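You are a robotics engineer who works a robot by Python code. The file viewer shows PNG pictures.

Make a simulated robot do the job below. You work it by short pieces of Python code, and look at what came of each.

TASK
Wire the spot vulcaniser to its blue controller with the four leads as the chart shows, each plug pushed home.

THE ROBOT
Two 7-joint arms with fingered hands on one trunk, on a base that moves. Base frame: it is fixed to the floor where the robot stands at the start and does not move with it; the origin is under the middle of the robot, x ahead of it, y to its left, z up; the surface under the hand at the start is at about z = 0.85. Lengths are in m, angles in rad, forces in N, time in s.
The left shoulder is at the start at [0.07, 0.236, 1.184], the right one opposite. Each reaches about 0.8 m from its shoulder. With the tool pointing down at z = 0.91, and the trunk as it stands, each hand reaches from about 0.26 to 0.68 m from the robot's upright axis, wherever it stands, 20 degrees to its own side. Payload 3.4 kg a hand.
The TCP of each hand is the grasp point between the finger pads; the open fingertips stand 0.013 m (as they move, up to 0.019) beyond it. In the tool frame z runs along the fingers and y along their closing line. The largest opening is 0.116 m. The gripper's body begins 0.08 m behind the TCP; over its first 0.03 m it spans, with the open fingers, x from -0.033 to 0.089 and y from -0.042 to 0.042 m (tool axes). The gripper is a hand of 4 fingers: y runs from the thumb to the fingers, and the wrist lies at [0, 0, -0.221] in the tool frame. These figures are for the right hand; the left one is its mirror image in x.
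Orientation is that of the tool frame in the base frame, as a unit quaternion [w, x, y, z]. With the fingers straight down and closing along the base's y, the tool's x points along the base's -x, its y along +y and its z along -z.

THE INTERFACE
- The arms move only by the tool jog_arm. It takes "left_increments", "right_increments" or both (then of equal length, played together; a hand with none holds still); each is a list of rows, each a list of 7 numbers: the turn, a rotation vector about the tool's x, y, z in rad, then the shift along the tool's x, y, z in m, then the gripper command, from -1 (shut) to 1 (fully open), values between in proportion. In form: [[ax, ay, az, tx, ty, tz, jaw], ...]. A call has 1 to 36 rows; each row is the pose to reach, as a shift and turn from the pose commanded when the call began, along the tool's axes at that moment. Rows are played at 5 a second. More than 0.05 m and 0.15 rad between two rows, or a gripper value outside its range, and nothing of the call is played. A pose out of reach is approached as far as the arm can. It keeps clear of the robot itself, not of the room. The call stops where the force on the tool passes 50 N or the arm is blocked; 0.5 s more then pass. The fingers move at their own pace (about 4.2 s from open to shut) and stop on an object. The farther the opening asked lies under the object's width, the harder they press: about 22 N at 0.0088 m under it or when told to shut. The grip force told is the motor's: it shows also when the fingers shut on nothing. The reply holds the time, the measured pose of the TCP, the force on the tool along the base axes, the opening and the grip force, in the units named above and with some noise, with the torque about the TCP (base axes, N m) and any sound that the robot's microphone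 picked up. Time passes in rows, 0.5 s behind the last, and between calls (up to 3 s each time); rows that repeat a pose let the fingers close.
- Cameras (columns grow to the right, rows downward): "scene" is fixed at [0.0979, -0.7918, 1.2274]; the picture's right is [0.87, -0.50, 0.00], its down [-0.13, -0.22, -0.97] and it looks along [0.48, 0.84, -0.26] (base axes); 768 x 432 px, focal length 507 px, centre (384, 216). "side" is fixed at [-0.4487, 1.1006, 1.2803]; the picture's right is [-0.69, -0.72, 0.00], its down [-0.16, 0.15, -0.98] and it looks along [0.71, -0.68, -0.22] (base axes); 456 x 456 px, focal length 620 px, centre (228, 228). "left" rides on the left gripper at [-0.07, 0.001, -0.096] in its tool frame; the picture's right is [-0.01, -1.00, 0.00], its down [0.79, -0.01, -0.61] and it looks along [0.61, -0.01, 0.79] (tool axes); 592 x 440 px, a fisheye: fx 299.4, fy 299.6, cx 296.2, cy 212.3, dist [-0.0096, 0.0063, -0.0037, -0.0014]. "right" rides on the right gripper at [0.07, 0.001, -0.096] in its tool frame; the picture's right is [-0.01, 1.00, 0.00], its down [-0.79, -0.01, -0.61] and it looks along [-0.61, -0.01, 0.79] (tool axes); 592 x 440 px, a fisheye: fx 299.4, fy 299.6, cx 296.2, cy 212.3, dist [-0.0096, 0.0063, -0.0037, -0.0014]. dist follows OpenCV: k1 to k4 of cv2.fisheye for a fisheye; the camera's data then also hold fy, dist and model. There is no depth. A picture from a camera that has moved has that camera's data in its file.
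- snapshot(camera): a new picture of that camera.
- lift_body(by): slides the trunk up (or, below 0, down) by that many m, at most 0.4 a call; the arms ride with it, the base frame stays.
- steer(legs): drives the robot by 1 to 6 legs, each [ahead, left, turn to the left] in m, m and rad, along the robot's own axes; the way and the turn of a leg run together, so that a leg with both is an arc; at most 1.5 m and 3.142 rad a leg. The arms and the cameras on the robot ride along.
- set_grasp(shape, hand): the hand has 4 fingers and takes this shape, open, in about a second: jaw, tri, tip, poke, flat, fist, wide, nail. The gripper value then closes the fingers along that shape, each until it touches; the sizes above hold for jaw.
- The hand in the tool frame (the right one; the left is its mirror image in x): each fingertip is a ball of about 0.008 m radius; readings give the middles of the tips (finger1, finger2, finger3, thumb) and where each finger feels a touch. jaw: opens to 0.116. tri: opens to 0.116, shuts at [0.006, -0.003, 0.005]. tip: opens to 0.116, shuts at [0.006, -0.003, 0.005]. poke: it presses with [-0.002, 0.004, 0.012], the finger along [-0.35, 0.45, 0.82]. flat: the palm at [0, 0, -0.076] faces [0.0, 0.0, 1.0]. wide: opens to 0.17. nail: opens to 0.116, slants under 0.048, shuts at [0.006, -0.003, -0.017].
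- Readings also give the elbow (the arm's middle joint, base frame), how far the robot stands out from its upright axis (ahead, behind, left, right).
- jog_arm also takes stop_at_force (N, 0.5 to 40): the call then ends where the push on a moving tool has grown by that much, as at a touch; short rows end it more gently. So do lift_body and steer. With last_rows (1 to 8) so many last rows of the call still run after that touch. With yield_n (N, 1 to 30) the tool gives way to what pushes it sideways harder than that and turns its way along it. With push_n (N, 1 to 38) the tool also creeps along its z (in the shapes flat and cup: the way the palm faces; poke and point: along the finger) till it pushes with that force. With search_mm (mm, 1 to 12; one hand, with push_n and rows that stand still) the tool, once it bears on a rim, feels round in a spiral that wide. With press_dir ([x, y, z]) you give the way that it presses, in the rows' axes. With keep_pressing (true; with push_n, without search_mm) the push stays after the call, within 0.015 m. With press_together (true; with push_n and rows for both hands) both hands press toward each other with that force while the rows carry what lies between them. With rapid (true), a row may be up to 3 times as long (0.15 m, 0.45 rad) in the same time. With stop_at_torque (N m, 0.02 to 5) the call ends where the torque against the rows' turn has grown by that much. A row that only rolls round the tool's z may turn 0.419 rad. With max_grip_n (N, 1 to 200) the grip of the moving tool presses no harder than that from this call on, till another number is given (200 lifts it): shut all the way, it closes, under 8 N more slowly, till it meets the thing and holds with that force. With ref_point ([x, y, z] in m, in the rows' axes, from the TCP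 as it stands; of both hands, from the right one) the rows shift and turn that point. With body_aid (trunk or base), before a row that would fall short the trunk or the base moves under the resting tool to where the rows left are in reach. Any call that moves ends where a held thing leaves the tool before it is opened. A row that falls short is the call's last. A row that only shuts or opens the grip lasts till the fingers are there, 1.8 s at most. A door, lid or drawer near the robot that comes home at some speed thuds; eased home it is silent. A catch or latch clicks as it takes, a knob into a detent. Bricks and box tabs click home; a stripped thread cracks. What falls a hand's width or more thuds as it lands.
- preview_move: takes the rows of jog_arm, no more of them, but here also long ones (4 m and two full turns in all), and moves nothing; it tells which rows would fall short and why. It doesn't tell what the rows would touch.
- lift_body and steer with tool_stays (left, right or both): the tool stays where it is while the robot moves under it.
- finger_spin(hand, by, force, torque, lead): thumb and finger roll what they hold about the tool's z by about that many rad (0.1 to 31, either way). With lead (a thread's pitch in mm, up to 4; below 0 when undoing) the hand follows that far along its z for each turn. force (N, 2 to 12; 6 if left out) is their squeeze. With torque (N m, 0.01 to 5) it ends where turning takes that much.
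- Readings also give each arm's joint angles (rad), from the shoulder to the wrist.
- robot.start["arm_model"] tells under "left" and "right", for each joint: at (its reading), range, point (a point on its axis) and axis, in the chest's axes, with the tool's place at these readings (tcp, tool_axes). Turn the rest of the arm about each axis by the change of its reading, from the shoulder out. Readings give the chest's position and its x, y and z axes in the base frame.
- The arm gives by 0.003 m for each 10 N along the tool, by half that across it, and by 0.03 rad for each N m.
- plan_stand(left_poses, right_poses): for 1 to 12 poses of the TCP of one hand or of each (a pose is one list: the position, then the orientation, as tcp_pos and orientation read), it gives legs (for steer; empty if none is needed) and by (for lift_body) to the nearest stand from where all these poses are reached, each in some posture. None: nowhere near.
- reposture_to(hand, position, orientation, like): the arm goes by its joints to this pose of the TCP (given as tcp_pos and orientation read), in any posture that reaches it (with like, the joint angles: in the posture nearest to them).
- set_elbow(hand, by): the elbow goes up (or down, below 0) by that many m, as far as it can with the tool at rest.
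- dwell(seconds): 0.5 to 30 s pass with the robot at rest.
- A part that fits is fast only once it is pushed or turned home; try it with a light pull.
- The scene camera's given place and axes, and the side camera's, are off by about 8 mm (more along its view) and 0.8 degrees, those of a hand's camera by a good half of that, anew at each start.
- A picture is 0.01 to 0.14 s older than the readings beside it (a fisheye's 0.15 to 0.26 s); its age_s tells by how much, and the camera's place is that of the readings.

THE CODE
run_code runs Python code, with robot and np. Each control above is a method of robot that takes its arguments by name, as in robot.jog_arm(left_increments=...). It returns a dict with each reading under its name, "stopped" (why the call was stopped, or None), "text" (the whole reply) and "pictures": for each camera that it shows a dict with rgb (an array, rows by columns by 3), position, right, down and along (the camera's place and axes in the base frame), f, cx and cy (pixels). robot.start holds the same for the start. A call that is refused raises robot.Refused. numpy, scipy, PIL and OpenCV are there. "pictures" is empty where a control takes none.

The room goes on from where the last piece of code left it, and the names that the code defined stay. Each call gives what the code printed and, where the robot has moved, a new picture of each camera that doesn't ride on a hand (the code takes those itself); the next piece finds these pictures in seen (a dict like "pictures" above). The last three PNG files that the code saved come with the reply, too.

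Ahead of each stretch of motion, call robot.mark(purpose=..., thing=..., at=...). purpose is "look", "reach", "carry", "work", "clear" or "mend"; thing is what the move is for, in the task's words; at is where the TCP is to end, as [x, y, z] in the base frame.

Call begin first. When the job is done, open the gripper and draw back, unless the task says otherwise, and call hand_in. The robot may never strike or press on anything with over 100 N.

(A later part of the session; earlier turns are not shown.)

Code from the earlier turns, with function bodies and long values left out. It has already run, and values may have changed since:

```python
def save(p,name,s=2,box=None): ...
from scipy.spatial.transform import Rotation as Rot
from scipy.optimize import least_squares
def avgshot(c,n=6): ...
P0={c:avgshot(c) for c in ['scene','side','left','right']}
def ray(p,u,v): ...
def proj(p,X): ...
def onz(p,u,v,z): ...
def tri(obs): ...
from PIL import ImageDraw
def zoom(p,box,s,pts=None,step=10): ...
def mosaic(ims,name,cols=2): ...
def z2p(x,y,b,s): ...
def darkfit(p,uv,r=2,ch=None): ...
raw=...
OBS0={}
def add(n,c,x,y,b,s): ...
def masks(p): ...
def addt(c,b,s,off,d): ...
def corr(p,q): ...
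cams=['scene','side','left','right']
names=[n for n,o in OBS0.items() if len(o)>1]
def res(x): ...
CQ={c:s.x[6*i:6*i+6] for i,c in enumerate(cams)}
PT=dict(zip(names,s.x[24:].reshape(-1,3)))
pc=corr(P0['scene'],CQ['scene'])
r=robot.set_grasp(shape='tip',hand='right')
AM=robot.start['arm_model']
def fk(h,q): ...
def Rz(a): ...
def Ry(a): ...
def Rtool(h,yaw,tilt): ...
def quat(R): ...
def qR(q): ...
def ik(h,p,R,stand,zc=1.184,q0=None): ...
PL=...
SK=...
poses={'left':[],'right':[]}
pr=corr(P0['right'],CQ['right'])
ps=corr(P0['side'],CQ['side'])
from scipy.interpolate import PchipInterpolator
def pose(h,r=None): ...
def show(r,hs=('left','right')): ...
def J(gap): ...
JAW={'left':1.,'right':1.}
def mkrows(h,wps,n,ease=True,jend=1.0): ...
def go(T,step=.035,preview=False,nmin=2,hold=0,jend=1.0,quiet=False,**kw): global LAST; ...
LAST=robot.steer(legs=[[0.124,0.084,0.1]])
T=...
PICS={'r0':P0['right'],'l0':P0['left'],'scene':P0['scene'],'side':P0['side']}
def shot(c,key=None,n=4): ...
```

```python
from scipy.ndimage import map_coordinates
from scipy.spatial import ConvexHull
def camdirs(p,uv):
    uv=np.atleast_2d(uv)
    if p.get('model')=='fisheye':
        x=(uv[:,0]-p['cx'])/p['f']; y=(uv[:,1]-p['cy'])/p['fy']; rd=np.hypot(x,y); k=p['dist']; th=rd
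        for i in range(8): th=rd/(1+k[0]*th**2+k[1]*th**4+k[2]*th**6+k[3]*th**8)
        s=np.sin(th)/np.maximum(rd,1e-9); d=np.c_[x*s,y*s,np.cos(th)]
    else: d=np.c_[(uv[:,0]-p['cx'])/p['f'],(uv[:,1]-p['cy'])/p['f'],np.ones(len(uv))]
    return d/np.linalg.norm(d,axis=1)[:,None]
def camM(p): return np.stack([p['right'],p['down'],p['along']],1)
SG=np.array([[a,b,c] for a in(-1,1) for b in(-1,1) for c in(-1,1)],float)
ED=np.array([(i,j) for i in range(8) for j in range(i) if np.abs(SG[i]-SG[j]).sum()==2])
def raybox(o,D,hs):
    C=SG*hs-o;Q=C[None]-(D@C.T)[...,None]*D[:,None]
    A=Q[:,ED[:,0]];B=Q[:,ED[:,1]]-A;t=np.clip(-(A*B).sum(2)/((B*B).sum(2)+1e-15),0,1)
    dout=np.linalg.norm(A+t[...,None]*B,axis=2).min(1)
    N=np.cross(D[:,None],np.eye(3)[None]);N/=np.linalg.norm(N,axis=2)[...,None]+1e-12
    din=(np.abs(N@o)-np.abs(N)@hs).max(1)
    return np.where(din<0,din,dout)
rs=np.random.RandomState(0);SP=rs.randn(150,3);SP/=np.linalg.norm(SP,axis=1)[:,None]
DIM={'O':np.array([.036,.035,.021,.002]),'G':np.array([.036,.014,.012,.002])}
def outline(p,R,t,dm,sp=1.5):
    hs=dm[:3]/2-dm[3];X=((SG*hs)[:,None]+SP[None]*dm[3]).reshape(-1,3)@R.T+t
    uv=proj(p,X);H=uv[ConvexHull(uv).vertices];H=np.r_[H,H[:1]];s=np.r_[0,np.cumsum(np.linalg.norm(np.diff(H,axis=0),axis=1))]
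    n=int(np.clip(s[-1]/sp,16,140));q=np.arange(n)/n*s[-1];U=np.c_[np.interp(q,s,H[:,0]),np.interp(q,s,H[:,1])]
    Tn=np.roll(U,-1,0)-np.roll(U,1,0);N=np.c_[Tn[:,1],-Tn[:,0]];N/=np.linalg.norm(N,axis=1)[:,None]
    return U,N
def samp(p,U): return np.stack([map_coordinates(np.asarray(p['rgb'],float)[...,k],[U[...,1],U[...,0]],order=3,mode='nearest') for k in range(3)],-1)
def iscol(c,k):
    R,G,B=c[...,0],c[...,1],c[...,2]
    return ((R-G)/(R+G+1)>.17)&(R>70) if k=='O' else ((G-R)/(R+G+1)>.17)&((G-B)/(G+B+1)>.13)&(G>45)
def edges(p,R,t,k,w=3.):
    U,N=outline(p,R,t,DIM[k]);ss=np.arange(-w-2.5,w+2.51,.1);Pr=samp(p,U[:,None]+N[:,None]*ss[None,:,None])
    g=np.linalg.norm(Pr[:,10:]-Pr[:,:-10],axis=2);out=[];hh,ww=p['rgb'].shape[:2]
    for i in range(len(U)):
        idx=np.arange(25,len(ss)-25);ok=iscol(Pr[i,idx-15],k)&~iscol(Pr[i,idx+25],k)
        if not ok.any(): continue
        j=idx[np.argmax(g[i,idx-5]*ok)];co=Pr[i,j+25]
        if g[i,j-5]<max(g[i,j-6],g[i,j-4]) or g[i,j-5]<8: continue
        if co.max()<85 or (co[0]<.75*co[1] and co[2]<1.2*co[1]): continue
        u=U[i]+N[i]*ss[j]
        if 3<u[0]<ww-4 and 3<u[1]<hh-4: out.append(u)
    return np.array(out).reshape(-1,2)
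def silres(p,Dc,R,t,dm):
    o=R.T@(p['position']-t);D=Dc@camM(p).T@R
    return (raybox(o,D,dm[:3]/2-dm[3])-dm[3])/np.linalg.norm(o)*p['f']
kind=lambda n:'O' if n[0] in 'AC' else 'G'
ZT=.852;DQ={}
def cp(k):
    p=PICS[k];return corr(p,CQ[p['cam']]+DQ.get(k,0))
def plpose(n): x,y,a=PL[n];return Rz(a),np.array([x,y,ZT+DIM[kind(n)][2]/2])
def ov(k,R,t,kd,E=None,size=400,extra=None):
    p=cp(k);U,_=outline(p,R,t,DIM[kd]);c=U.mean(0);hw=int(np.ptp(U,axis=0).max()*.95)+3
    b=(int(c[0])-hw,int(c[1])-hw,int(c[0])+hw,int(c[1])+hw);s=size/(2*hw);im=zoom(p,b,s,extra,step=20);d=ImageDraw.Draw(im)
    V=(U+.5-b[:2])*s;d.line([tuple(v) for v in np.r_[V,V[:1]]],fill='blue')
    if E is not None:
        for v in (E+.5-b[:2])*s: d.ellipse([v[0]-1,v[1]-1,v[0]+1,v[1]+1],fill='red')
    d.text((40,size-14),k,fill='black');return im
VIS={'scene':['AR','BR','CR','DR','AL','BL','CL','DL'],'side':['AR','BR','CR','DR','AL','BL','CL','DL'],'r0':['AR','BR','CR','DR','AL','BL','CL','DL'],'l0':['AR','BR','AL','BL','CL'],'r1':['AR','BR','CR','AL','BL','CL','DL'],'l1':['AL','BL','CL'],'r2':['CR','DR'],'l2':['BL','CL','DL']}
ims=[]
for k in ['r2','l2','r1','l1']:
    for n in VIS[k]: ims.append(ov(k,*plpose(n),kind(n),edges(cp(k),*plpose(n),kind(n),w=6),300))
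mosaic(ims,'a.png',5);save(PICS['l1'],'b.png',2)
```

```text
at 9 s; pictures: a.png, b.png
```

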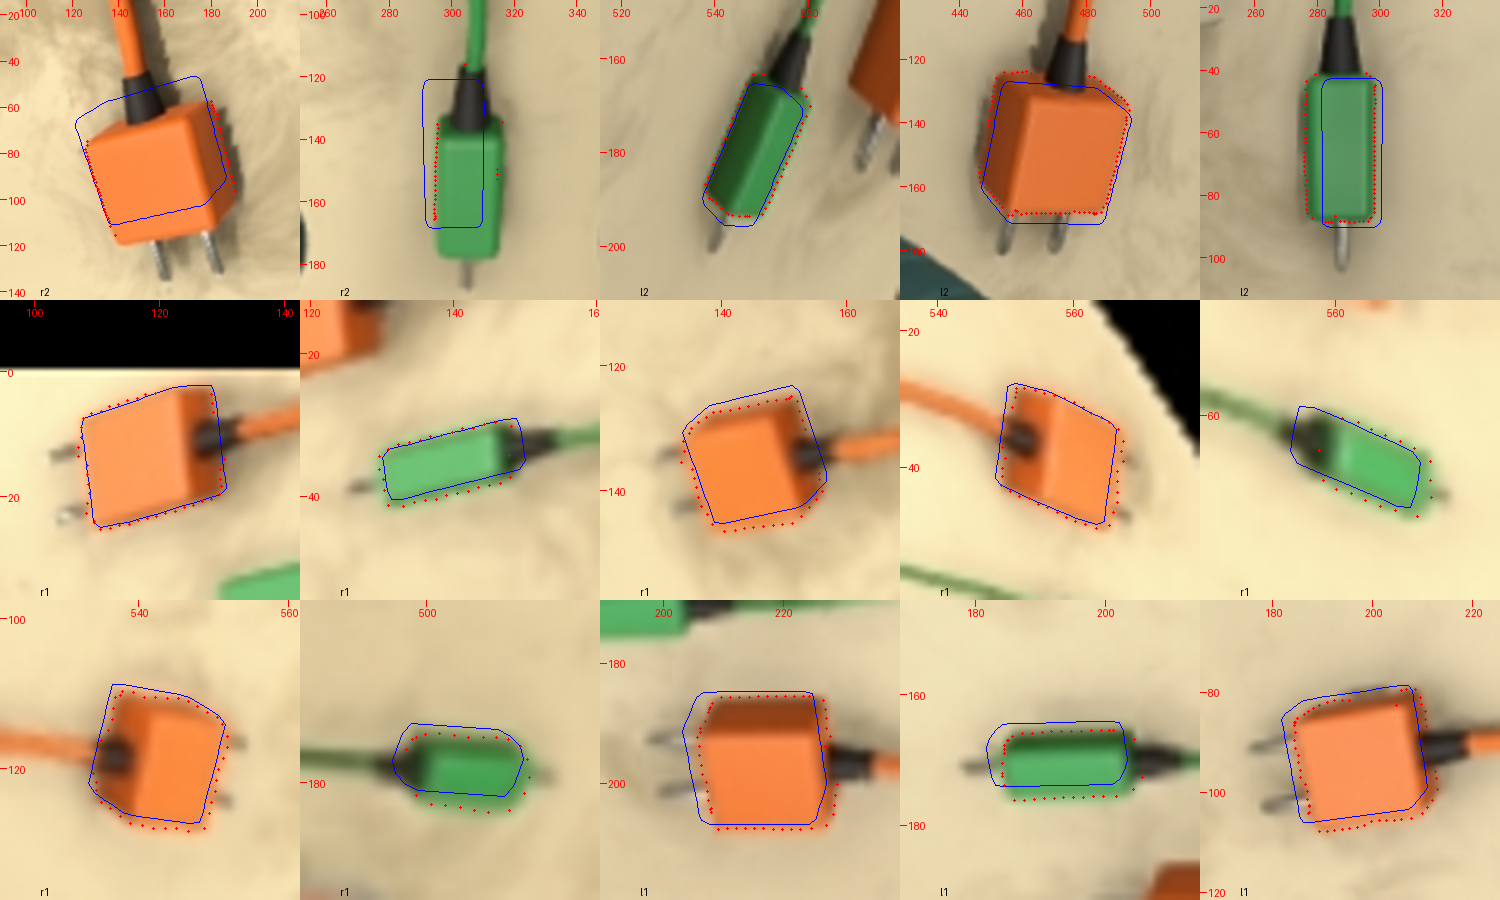

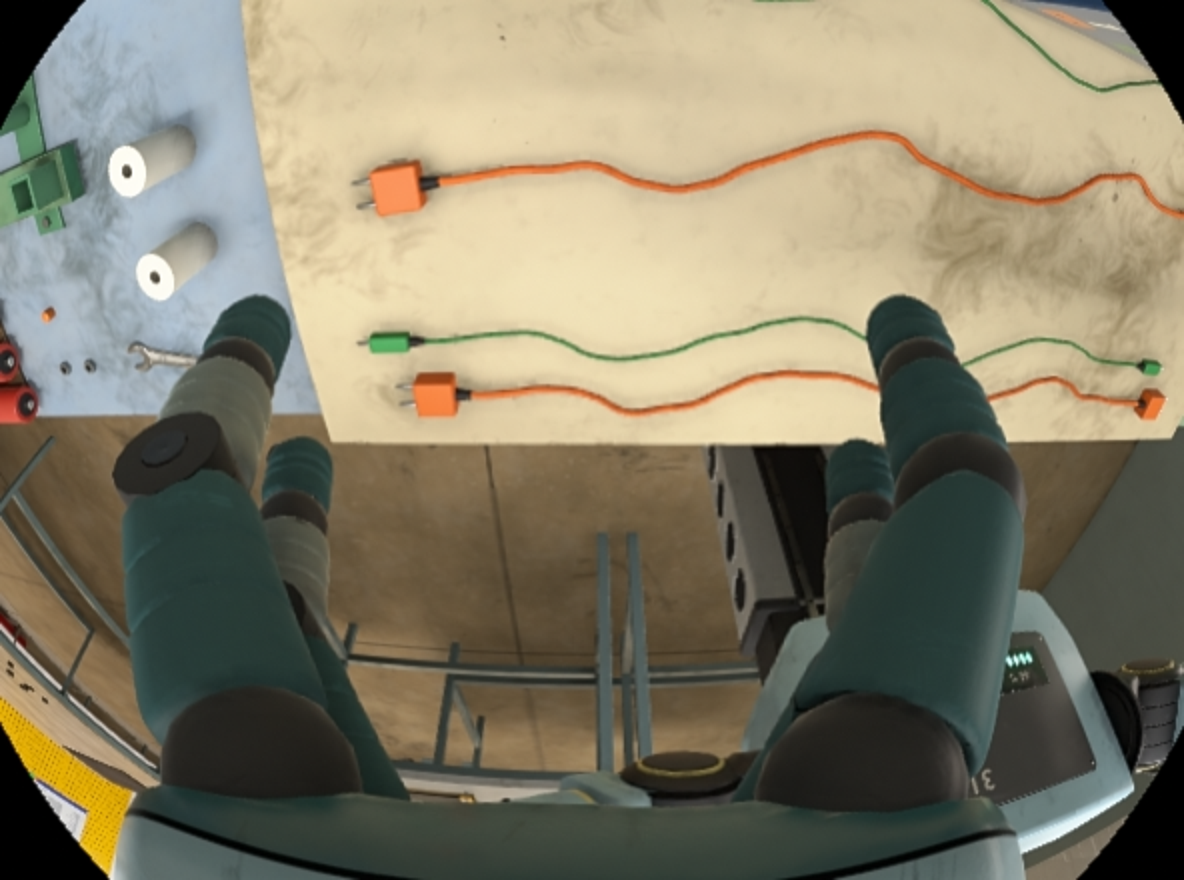

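```python
PICS['r0']['tcp'],PICS['r0']['R']=pose('right',robot.start);PICS['r0']['tips']=np.array(robot.start['right_fingertips'])
PICS['l0']['tcp'],PICS['l0']['R']=pose('left',robot.start);PICS['l0']['tips']=np.array(robot.start['left_fingertips'])
for k in ['r0','r1','r2','l0','l1','l2']:
    p=PICS[k];print(k,p['R'].T@(p['position']-p['tcp']),(p['R'].T@camM(p)).T.ravel())
def arc(p,c,r,a0,a1):
    a=np.radians(np.linspace(a0,a1,12));N=np.c_[np.cos(a),-np.sin(a)];ss=np.arange(r-5,r+5,.1);c=np.array(c)
    Pr=samp(p,c+N[:,None]*ss[None,:,None]);g=(Pr[:,10:]-Pr[:,:-10])[...,0];return c+N*ss[g.argmax(1)+5][:,None]
TG={'r2':[((736,346),38,70,200),((715,485),33,70,200),((489,485),33,-20,110),((470,346),38,-20,110)],
'l2':[((440,322),40,-20,110),((461,471),35,-20,110),((693,472),35,70,200),((712,322),40,70,200)],
'r1':[((913,351),34,40,130),((870,481),31,100,170),((335,482),31,80,130),((291,353),34,30,150)],
'l1':[((256,330),35,10,140),None,None,((901,330),35,30,170)]}
TE={k:[None if g is None else arc(PICS[k],np.array(g[0])/2-.5,g[1]/2,g[2],g[3]) for g in v] for k,v in TG.items()}
mosaic([zoom(PICS[k],(100,130,480,270),3.5,np.vstack([e for e in TE[k] if e is not None]),step=50) for k in TE],'a.png',1)
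a=[robot.snapshot(camera='left')['pictures']['left'] for i in range(3)]
print([(q['position'],q['along']) for q in a],np.abs(a[0]['rgb'].astype(float)-a[1]['rgb']).mean())
```

```text
r0 [ 0.0711 -0.0004 -0.0951] [-0.0099  1.      0.0001 -0.794  -0.0079 -0.6079 -0.6079 -0.0061  0.794 ]
r1 [ 0.0694 -0.0005 -0.0944] [-0.0104  1.      0.0006 -0.7939 -0.0079 -0.6081 -0.6081 -0.0067  0.7939]
r2 [ 0.068   0.001  -0.0948] [-0.0108  1.     -0.0017 -0.7955 -0.0096 -0.6059 -0.606  -0.0051  0.7955]
l0 [-0.0676  0.0007 -0.0947] [-0.0098 -0.9999  0.0008  0.7948 -0.0084 -0.6067  0.6068 -0.0053  0.7949]
l1 [-0.0687 -0.0003 -0.0933] [-0.0098 -0.9999 -0.0004  0.7949 -0.0076 -0.6067  0.6067 -0.0063  0.7949]
l2 [-0.0697  0.0001 -0.0956] [-0.0101 -0.9999 -0.0005  0.7951 -0.0077 -0.6065  0.6064 -0.0064  0.7952]
[(array([0.6381, 0.4901, 1.0839]), array([-0.0674,  0.6016, -0.796 ])), (array([0.6381, 0.4901, 1.0839]), array([-0.0674,  0.6016, -0.796 ])), (array([0.6381, 0.4901, 1.0839]), array([-0.0674,  0.6016, -0.796 ]))] 2.935016124078624
at 9 s; pictures: a.png
```

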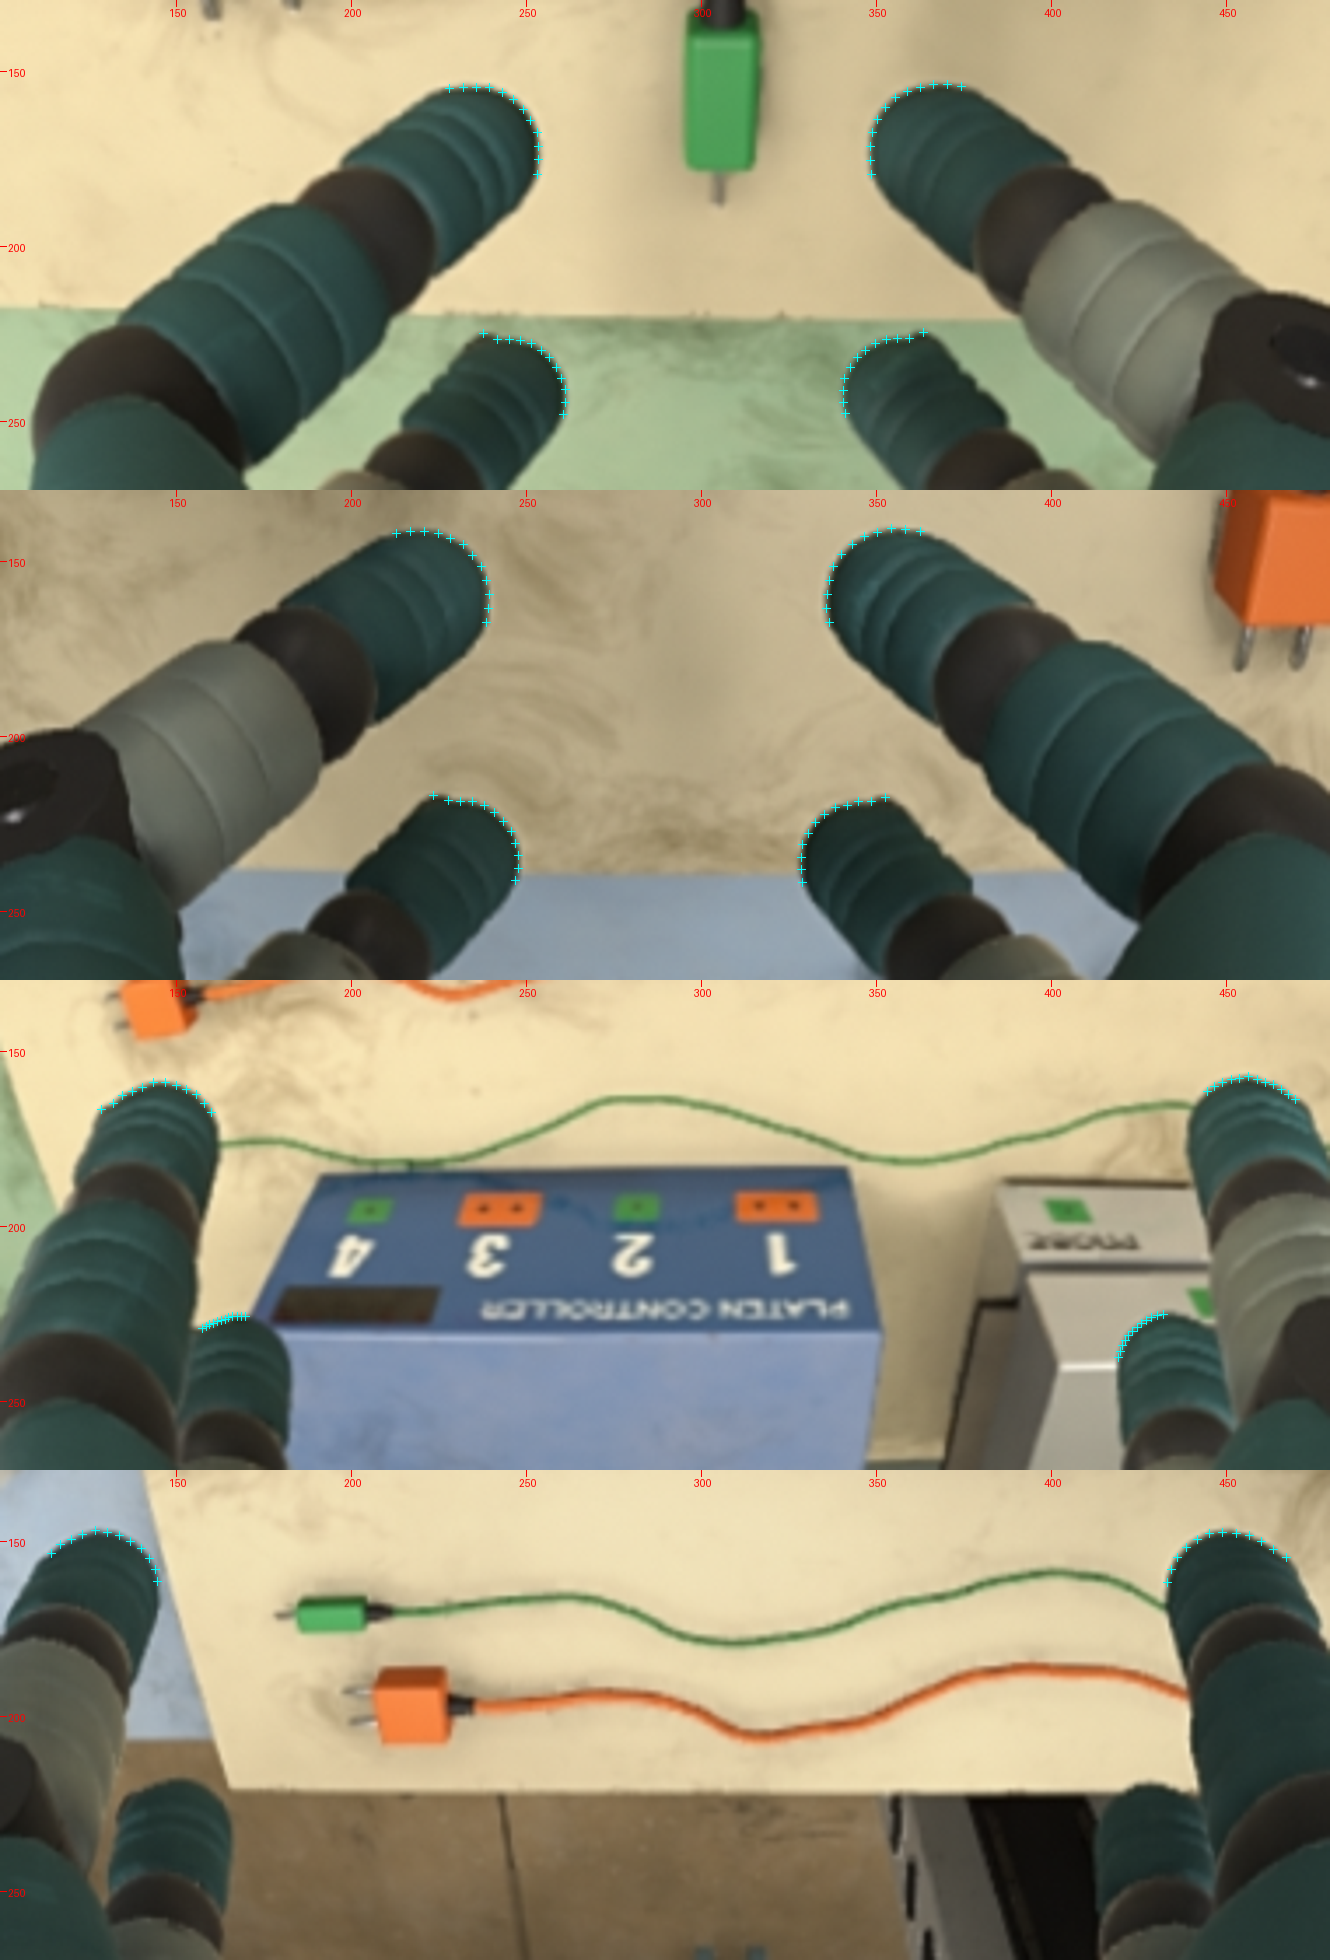

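```python
import time
def orth(M): U,_,V=np.linalg.svd(M);return U@V
MNT={'right':(np.array([.0695,.0007,-.0955]),orth(np.array([[-.0099,.99995,0],[-.795,-.0079,-.6066],[-.6065,-.006,.795]]).T)),
     'left':(np.array([-.0695,.0007,-.0955]),orth(np.array([[-.0099,-.99995,0],[.795,-.0079,-.6066],[.6065,-.006,.795]]).T))}
def toolof(p):
    t,M=MNT[p['cam']];R=orth(camM(p))@M.T;return p['position']-R@t,R
HOB={}
for n,o in OBS0.items():
    if n in raw['scene'][2] or n[0] in 'cv':
        for c,uv in o.items(): HOB.setdefault({'right':'r0','left':'l0'}.get(c,c),{})[n]=uv
HOB['r1']={n:darkfit(PICS['r1'],z2p(x,y-980,(100,130),3.5)) for n,(x,y) in dict(C4=(370,1210),C3b=(483,1209),C3a=(516,1208),C2=(637,1206),C1b=(761,1206),C1a=(793,1206),LP=(1067,1210)).items()}
HN=list(raw['scene'][2]);CN=[n for n in names if n[0] in 'cv']
def fitplug(k,n,w=8):
    p=cp(k);q=np.array(PL[n]);kd=kind(n);z=ZT+DIM[kd][2]/2
    U,_=outline(p,Rz(q[2]),np.r_[q[:2],z],DIM[kd]);sz=np.ptp(U,axis=0).min()
    for ww in [max(3,sz*.7),max(2,sz*.2),1.5]:
        E=edges(p,Rz(q[2]),np.r_[q[:2],z],kd,min(ww,14));Dc=camdirs(p,E)
        q=least_squares(lambda v:np.r_[silres(p,Dc,Rz(v[2]),np.r_[v[:2],z],DIM[kd]),(v-PL[n])/[.02,.02,.1]],q,loss='soft_l1',f_scale=.5,x_scale=[.001,.001,.02]).x
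    return q,E
t0=time.time()
EO={(k,n):fitplug(k,n)[1] for k in VIS for n in VIS[k]}
print(time.time()-t0)
PL0=dict(PL)
def BA():
    global ZT,PT,CQ,DQ
    hk=[k for k in PICS if PICS[k]['cam'] in JAW and (k in HOB or k in VIS)];pn=list(PL0)
    x0={**{('c',c):CQ[c] for c in cams},**{('d',k):DQ.get(k,np.zeros(6)) for k in hk},**{('p',n):PT[n] for n in HN+CN},**{('g',n):np.array(PL0[n]) for n in pn},'O':DIM['O'],'G':DIM['G'],'z':np.array([ZT]),'b':np.zeros(4),'f':np.array([0,0,.008])}
    ix={};o=0
    for k,v in x0.items(): ix[k]=slice(o,o+len(v));o+=len(v)
    DC={kn:camdirs(PICS[kn[0]],E) for kn,E in EO.items() if len(E)>3}
    TD={k:[None if e is None else camdirs(PICS[k],e) for e in v] for k,v in TE.items()};TP={k:toolof(PICS[k]) for k in TE}
    def f(x,rep=False):
        V={k:x[s] for k,s in ix.items()};r={}
        r['cam']=np.concatenate([V['c',c]/(np.array([.006,.006,.012,.01,.01,.01])*(1 if i<2 else .55)) for i,c in enumerate(cams)])
        r['dq']=np.concatenate([V['d',k]/np.array([.0003]*3+[.0005]*3) for k in hk])
        pp={k:corr(PICS[k],V['c',PICS[k]['cam']]+V.get(('d',k),0)) for k in hk+['scene','side']}
        for k,o in HOB.items():
            r['h'+k]=((proj(pp[k],np.array([V['p',n] for n in o]))-np.array(list(o.values())))/np.array([.2 if n in HN else .6 for n in o])[:,None]).ravel()
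        for (k,n),Dc in DC.items():
            g=V['g',n];dm=V[kind(n)];r[k+n]=(silres(pp[k],Dc,Rz(g[2]),np.r_[g[:2],V['z']+dm[2]/2],dm)-V['b'][cams.index(PICS[k]['cam'])])/.6
        for k in TE:
            t,R=TP[k];rr=[];pk=corr(PICS[k],V['c',PICS[k]['cam']])
            for i,Dc in enumerate(TD[k]):
                if Dc is None: continue
                tp=PICS[k]['tips'][i];c=t+R@(tp+[0,np.sign(tp[1])*V['f'][0],V['f'][1]])-pk['position']
                rr.append((np.linalg.norm(np.cross(Dc@camM(pk).T,c),axis=1)-V['f'][2])/.001)
            r['t'+k]=np.concatenate(rr)
        r['f']=(V['f']-[0,0,.008])/.001
        for grp in (['C1a','C1b','C2','C3a','C3b','C4'],['LHa','LHb','LP'],['UHa','UHb','UP']):
            zs=np.array([V['p',n][2] for n in grp]);r['z'+grp[0]]=(zs-zs.mean())/.0001
        for grp in (['C1a','C1b','C2','C3a','C3b','C4'],['LHa','LHb','UHa','UHb','UP','LP']):
            X=np.array([V['p',n][:2] for n in grp]);d=X[-1]-X[0];d/=np.linalg.norm(d);r['l'+grp[0]]=(X-X[0])@[d[1],-d[0]]/.0001
        r['sp']=np.array([np.linalg.norm(V['p',n+'a']-V['p',n+'b'])-.019 for n in ['C1','C3','LH','UH']])/.0003
        if rep: return r
        return np.concatenate(list(r.values()))
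    s=least_squares(f,np.concatenate(list(x0.values())),loss='soft_l1',x_scale='jac',max_nfev=15)
    V={k:s.x[q] for k,q in ix.items()};sd=np.sqrt(np.diag(np.linalg.pinv(s.jac.T@s.jac)))
    CQ={c:V['c',c] for c in cams};DQ={k:V['d',k] for k in hk};ZT=V['z'][0]
    for n in HN+CN: PT[n]=V['p',n]
    for n in pn: PL0[n]=V['g',n]
    for k in 'OG': DIM[k]=V[k]
    for n in SK: SK[n]=PT[n] if n in PT else (PT[n+'a']+PT[n+'b'])/2
    print({k:round(float(np.sqrt(np.mean(v**2))),2) for k,v in f(s.x,True).items() if np.sqrt(np.mean(v**2))>.6 or k[0] in 'hdt'})
    for c in cams: print(c,CQ[c],sd[ix['c',c]])
    print('zt',ZT,sd[ix['z']],DIM,V['b'],V['f']);print(DQ);print(SK)
BA();PL.update(PL0);print(PL,time.time()-t0)
ims=[ov(k,*plpose(n),kind(n),EO[k,n],300) for k in ['r2','l2','scene','side'] for n in VIS[k]]
mosaic(ims[:20],'a.png',5)
```

```text
3.7684378623962402
{'cam': 0.77, 'dq': 2.45, 'hscene': 0.48, 'hside': 0.38, 'hr0': 0.4, 'hr1': 1.18, 'sideAL': 1.01, 'sideCL': 0.69, 'sideDL': 0.66, 'r0CL': 0.63, 'r1AR': 0.61, 'r1AL': 0.64, 'l2DL': 0.67, 'tr2': 0.81, 'tl2': 0.73, 'tr1': 0.48, 'tl1': 0.59, 'f': 2.01}
scene [ 0.0043  0.003  -0.0025 -0.0127  0.0006  0.0162] [0.0009 0.0029 0.0015 0.0007 0.001  0.0007]
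side [ 0.0023  0.0027 -0.0032  0.0014 -0.0026  0.0045] [0.0015 0.003  0.002  0.0008 0.001  0.0007]
left [ 0.0036  0.0014  0.0003  0.0016 -0.0009  0.0034] [0.0003 0.0018 0.0023 0.0019 0.0015 0.0009]
right [-0.0005 -0.0033 -0.0049 -0.0061 -0.0092 -0.0057] [0.0002 0.0018 0.0022 0.0014 0.0009 0.0008]
zt 0.8511986935034572 [0.0029] {'O': array([0.0359, 0.0359, 0.0221, 0.0034]), 'G': array([0.0356, 0.0152, 0.0139, 0.003 ])} [-0.0399 -0.046   0.005  -0.0127] [-0.0008 -0.0032  0.007 ]
{'r0': array([ 0.0002,  0.0002, -0.0002, -0.0029,  0.0005,  0.    ]), 'l0': array([ 0.0002,  0.    ,  0.0002, -0.0002,  0.001 , -0.0002]), 'r1': array([ 0.0004, -0.0002,  0.0013,  0.0001, -0.0001,  0.    ]), 'l1': array([-0.0006, -0.0014, -0.0011, -0.0003, -0.0028,  0.0001]), 'r2': array([ 0.0001, -0.0011,  0.0005,  0.0037, -0.0007, -0.0001]), 'l2': array([ 0.0003,  0.0003,  0.0008, -0.0002, -0.0001,  0.0002])}
{'C1': array([0.7032, 0.0934, 0.8961]), 'C2': array([0.7109, 0.0177, 0.8961]), 'C3': array([ 0.7187, -0.0579,  0.8961]), 'C4': array([ 0.7264, -0.1334,  0.8961]), 'LH': array([0.6654, 0.4582, 0.8992]), 'LP': array([0.6864, 0.2585, 0.8992]), 'UH': array([0.6717, 0.3986, 0.9812]), 'UP': array([0.68  , 0.319 , 0.9812])}
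{'AR': array([ 0.3698, -0.2976, -1.4659]), 'BR': array([ 0.4175, -0.2573, -1.4627]), 'CR': array([ 0.617 , -0.2636, -1.3905]), 'DR': array([ 0.7232, -0.3128, -1.4665]), 'AL': array([0.2815, 0.5438, 1.6756]), 'BL': array([0.3298, 0.5837, 1.6689]), 'CL': array([0.4676, 0.5686, 1.7478]), 'DL': array([0.6355, 0.5273, 1.6676])} 21.38407611846924
at 9 s; pictures: a.png
```

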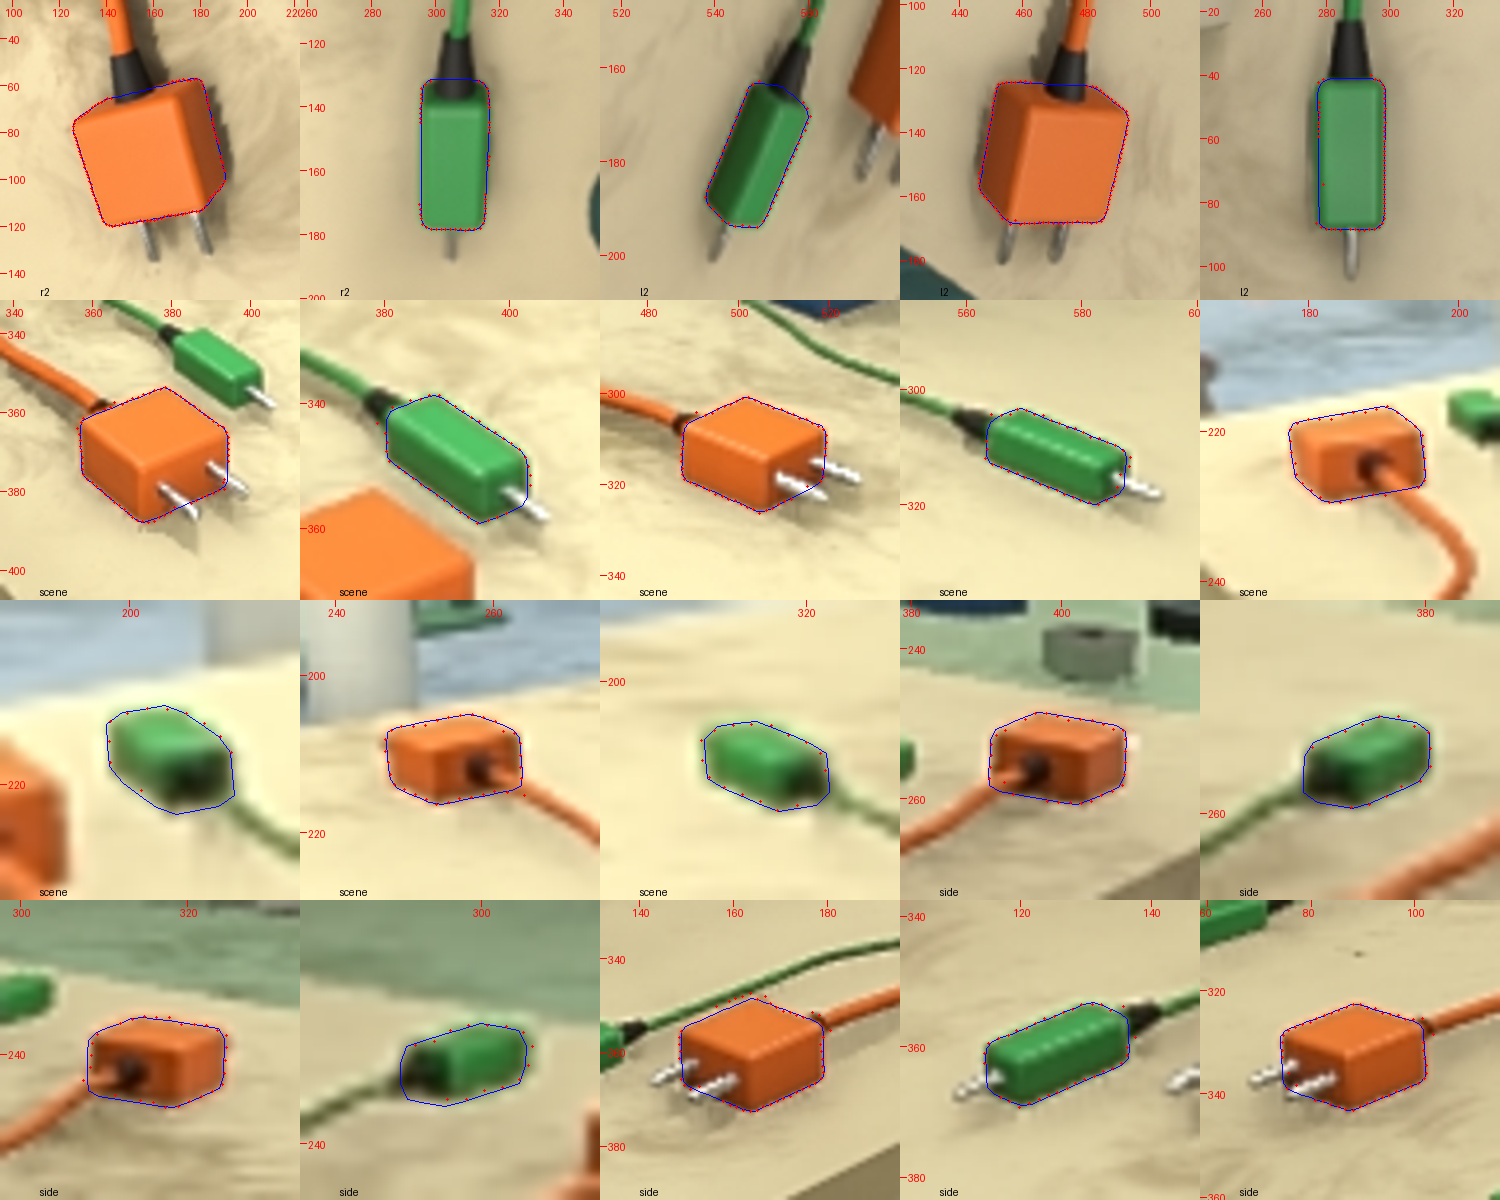

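```python
R,t=plpose('DL');p=cp('l2')
print('corner',R.T@(PT['vTL']-t),R.T@(PT['vBL']-t))
for uv in [(179,46),(180,76),(175,80),(0,121)]: print(R.T@(onz(p,*uv,.951)-t))
# knuckle extent
tt,Rt=toolof(PICS['l2'])
for uv in [(78,225),(74,330)]:
    o,d=ray(p,*uv);o=Rt.T@(o-tt);d=Rt.T@d;print(o+d*(-.019-o[0])/d[0])
R,t=plpose('DR');print(R.T@(PT['cTR']-t))
for h,k in [('left','l2'),('right','r2')]: print(toolof(PICS[k])[0],quat(toolof(PICS[k])[1]),pose(h)[0])
```

```text
corner [-0.034  -0.0247  0.166 ] [-0.0321 -0.0254  0.0161]
[-0.0264 -0.0464  0.0928]
[-0.0121 -0.0475  0.0928]
[-0.0105 -0.0502  0.0928]
[-0.0096 -0.1923  0.0928]
[-0.019   0.0632 -0.0388]
[-0.019   0.0432 -0.0732]
[-0.1338  0.0236  0.141 ]
[0.6304 0.559  0.9883] [-0.0001  0.6712  0.7413 -0.0012] [0.631  0.5593 0.9882]
[ 0.7154 -0.2787  0.9589] [ 0.0363  0.6633  0.7467 -0.0341] [ 0.7149 -0.2773  0.9595]
at 9 s; pictures: none, as the robot has not moved
```

```python
def pose(h,r=None):
    if r is not None: return np.array(r[h+'_tcp_pos']),qR(np.array(r[h+'_orientation']))
    p=robot.snapshot(camera=h)['pictures'][h];p['cam']=h;return toolof(p)
def grasp_pose(n,h,along,dz=0.,tilt=0.):
    R,t=plpose(n);p=t+R[:,0]*along;p[2]=ZT+.013+dz;return p,Rtool(h,PL[n][2],tilt)
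pr_,Rr=grasp_pose('DR','right',-.020,.008);pl_,Rl=grasp_pose('DL','left',.029,.008)
robot.mark(purpose='reach',thing='far green lead, its two plugs',at=(pr_-[0,0,.008]).tolist())
go({'right':[(pr_+[0,0,.03],Rr,J(.03)),(pr_,Rr,J(.028))],'left':[(pl_+[0,0,.04],Rl,J(.028)),(pl_,Rl,J(.028))]},step=.025)
shot('right','r3');shot('left','l3')
for k,n in [('r3','DR'),('l3','DL')]:
    q,E=fitplug(k,n);print(q-PL[n],toolof(PICS[k])[0]);EO[k,n]=E
print(pr_,pl_)
save(PICS['r3'],'a.png',2);save(PICS['l3'],'b.png',2)
mosaic([ov(k,*plpose(n),'G',EO[k,n],600) for k,n in [('r3','DR'),('l3','DL')]],'c.png')
```

```text
t 10.9 stopped None {"left joints allow a turn about the tool's z of": [3.142, -2.793], "right joints allow a turn about the tool's z of": [2.967, -2.967]}
right p [0.7206, -0.2923, 0.8721] q [0.001, 0.668, 0.744, 0.001] F [-0.4, 0.0, 0.1] T [-0.01, -0.02, -0.01] gap 0.0272 0.1 
   tips [[0.0186, 0.0217, 0.0047], [-0.0189, 0.0217, 0.0059], [-0.0187, -0.0208, 0.0046], [0.0196, -0.0218, 0.0048]] 
   j [1.651, 0.867, -2.068, 0.99, 1.864, -1.236, 0.049] elb [0.4299, -0.3094, 1.1865]
left p [0.6336, 0.5575, 0.8734] q [0.0, 0.67, 0.742, -0.001] F [-0.2, -0.5, 0.2] T [-0.02, -0.01, -0.01] gap 0.0279 0.0 
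   tips [[-0.0187, 0.0232, 0.0053], [0.0191, 0.0219, 0.0036], [0.0193, -0.0227, 0.0041], [-0.0187, -0.0219, 0.0055]] 
   j [1.545, 0.906, -1.841, 1.082, 1.696, -1.306, 0.162] elb [0.3335, 0.544, 1.1732]
[0.0005 0.0006 0.0006] [ 0.7209 -0.2916  0.8718]
[ 0.0002 -0.0019  0.004 ] [0.6327 0.5558 0.8709]
[ 0.7211 -0.2929  0.8722] [0.6327 0.5561 0.8722]
at 11 s; pictures: scene, side, a.png, b.png, c.png
```

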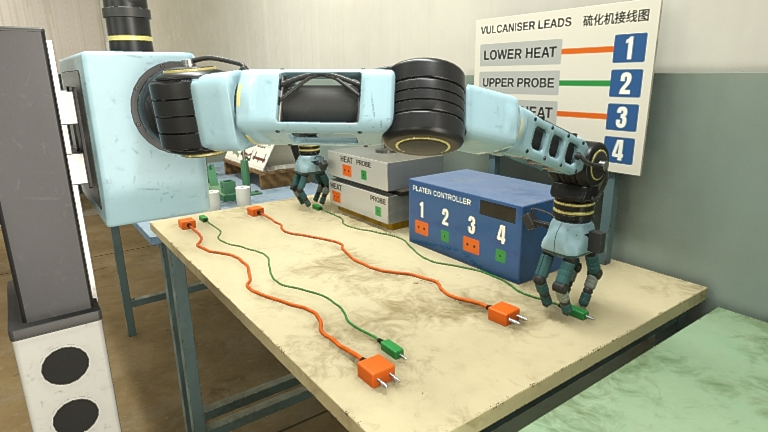

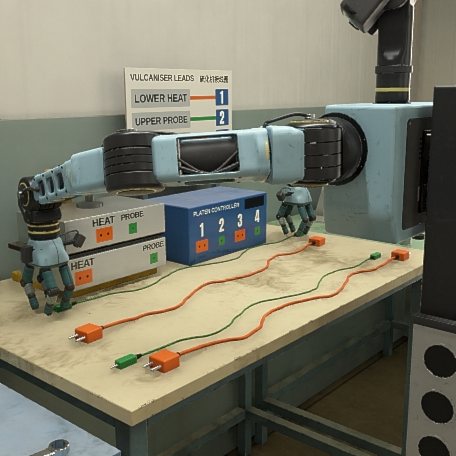

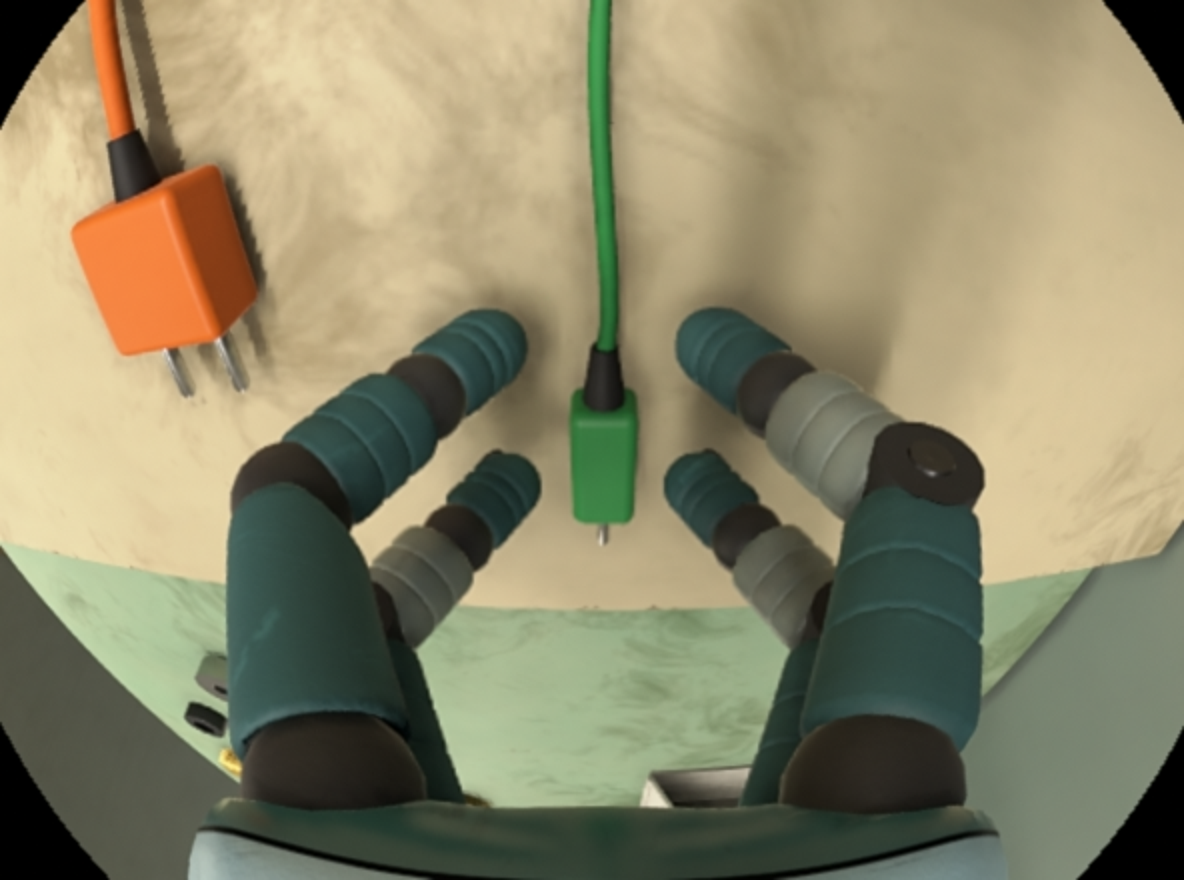

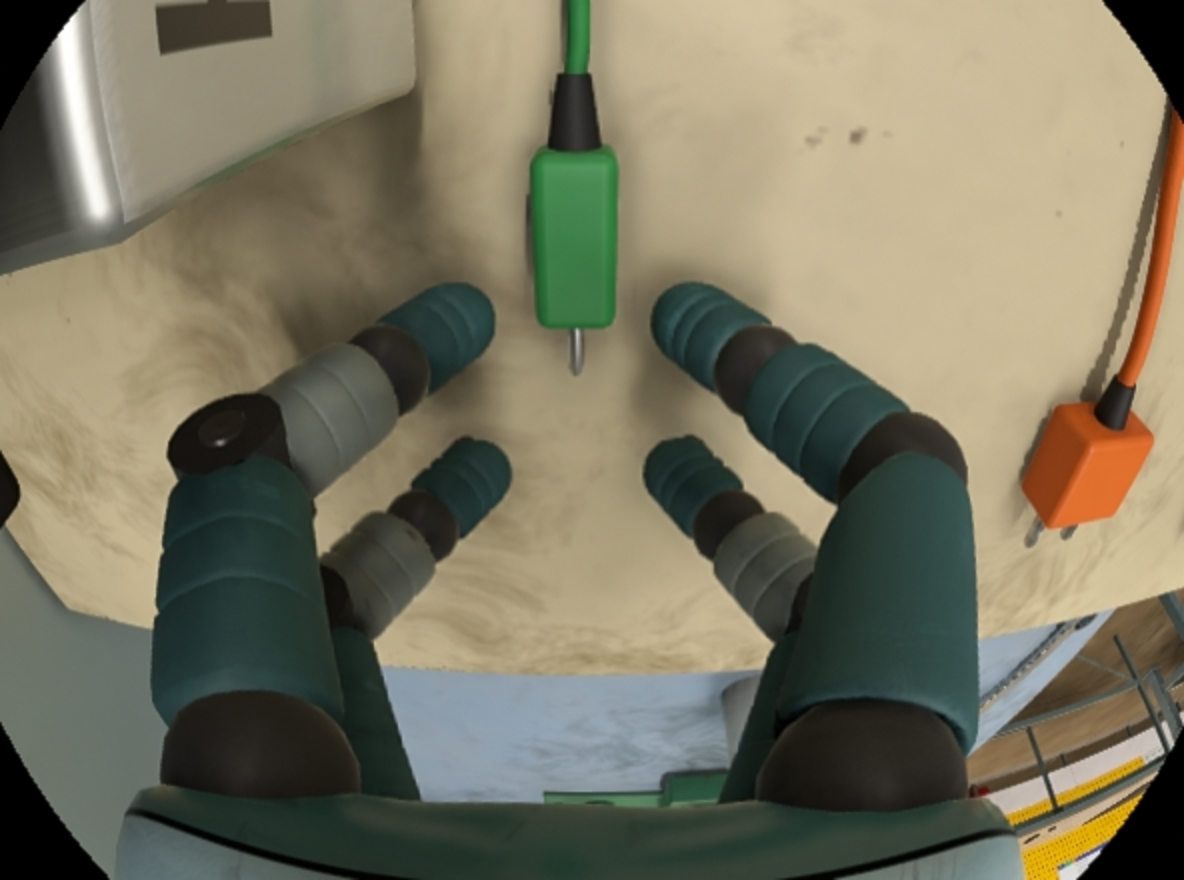

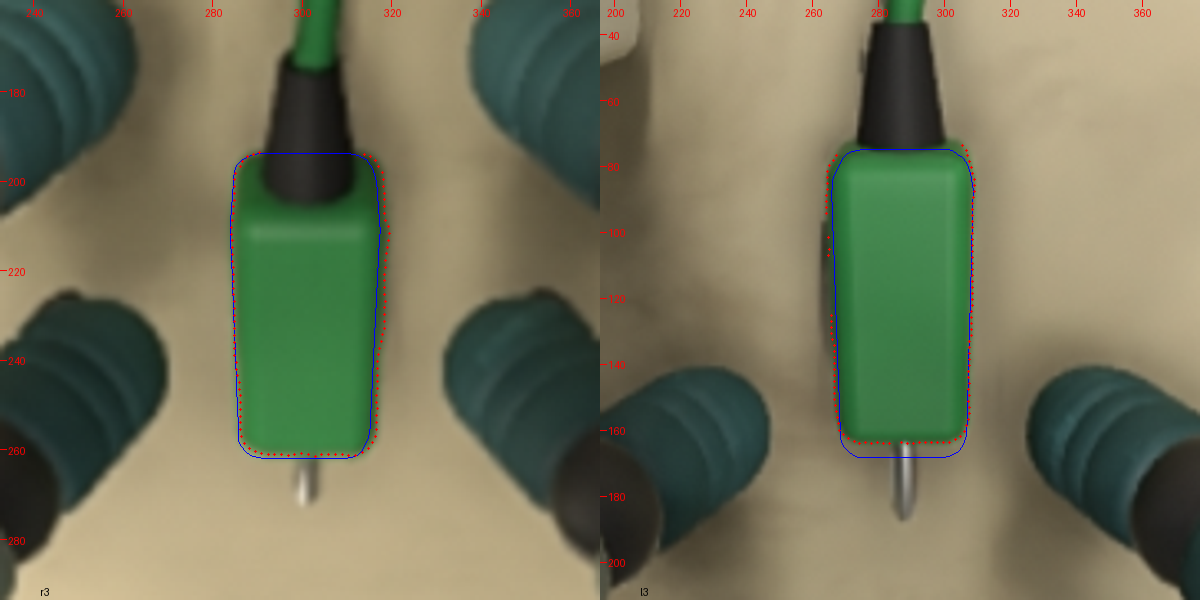

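```python
def lin(D,n,jaw=None,hold=0,quiet=False,**kw):
    # D: hand -> base-frame shift; straight rows
    global LAST
    A={}
    for h,d in D.items():
        R=pose(h)[1];j=JAW[h] if jaw is None else (jaw[h] if isinstance(jaw,dict) else jaw)
        rows=[[0,0,0,*(R.T@np.array(d,float)*(i+1)/n),j] for i in range(n)];A[h+'_increments']=np.array(rows+[rows[-1]]*hold).tolist();JAW[h]=j
    LAST=robot.jog_arm(**A,**kw)
    if not quiet or LAST['stopped']: show(LAST,D.keys())
    return LAST
lin({'right':[0,0,-.010],'left':[0,-.002,-.010]},8,stop_at_force=2.5)
print(pose('left')[0],pose('right')[0])
```

```text
t 13.3 stopped stopped in row 8 (right hand): the force on the tool changed by as much as was asked; the commanded pose now lies on the row's line, as far along as the tool got {"left joints allow a turn about the tool's z of": [3.142, -2.793], "right joints allow a turn about the tool's z of": [2.967, -2.967], 'stopped in row 8 (right hand)': "the force on the tool changed by as much as was asked; the commanded pose now lies on the row's line, as far along as the tool got"}
right p [0.7234, -0.2898, 0.8641] q [0.001, 0.668, 0.744, 0.001] F [0.6, 0.3, -0.8] T [0.01, -0.01, -0.02] gap 0.0272 0.2 
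   tips [[0.0186, 0.0217, 0.0047], [-0.0189, 0.0217, 0.0059], [-0.0187, -0.0208, 0.0046], [0.0196, -0.0218, 0.0048]] 
   j [1.625, 0.853, -2.059, 0.97, 1.866, -1.223, 0.045] elb [0.4279, -0.3062, 1.1843]
left p [0.6327, 0.5557, 0.864] q [0.0, 0.67, 0.742, -0.001] F [-0.6, 0.6, 0.3] T [0.0, 0.0, 0.0] gap 0.0277 0.0 
   tips [[-0.0187, 0.0215, 0.0045], [0.0191, 0.0219, 0.0036], [0.0188, -0.022, 0.0043], [-0.0187, -0.0219, 0.0055]] 
   j [1.525, 0.902, -1.838, 1.08, 1.693, -1.29, 0.168] elb [0.3354, 0.5499, 1.1688]
[0.6313 0.5538 0.8631] [ 0.7237 -0.2896  0.8639]
at 13 s; pictures: scene, side
```

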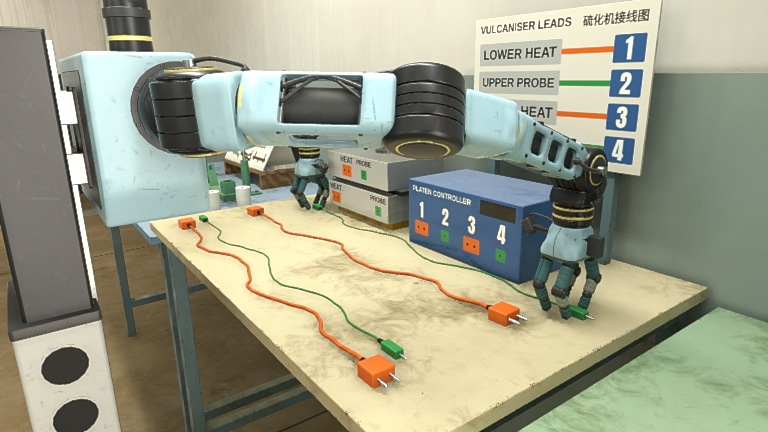

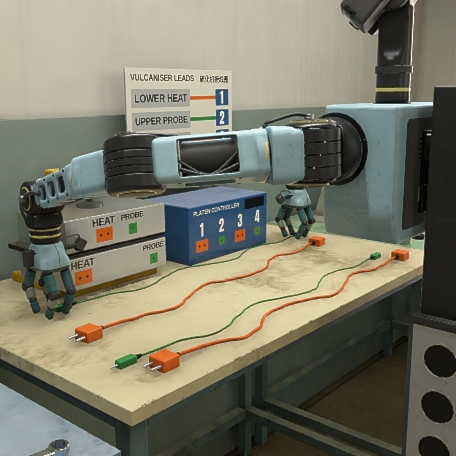

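```python
shot('right','r4');shot('left','l4')
for k,n in [('r3','DR'),('r4','DR'),('l3','DL'),('l4','DL')]:
    q,E=fitplug(k,n);t,R=toolof(PICS[k]);print(k,q-PL[n],R.T@(np.r_[q[:2],ZT+.007]-t));EO[k,n]=E
mosaic([zoom(PICS[k],(200,60,400,300),3.5,step=50) for k in ['r4','l4']],'a.png')
```

```text
r3 [0.0005 0.0006 0.0006] [-0.0207  0.0005  0.0136]
r4 [ 0.0023 -0.0013  0.0017] [-0.0245 -0.0009  0.0057]
l3 [ 0.0002 -0.0019  0.004 ] [-0.0306  0.0001  0.0128]
l4 [-0.0001  0.0004  0.0066] [-0.0264  0.0015  0.0049]
at 13 s; pictures: a.png
```

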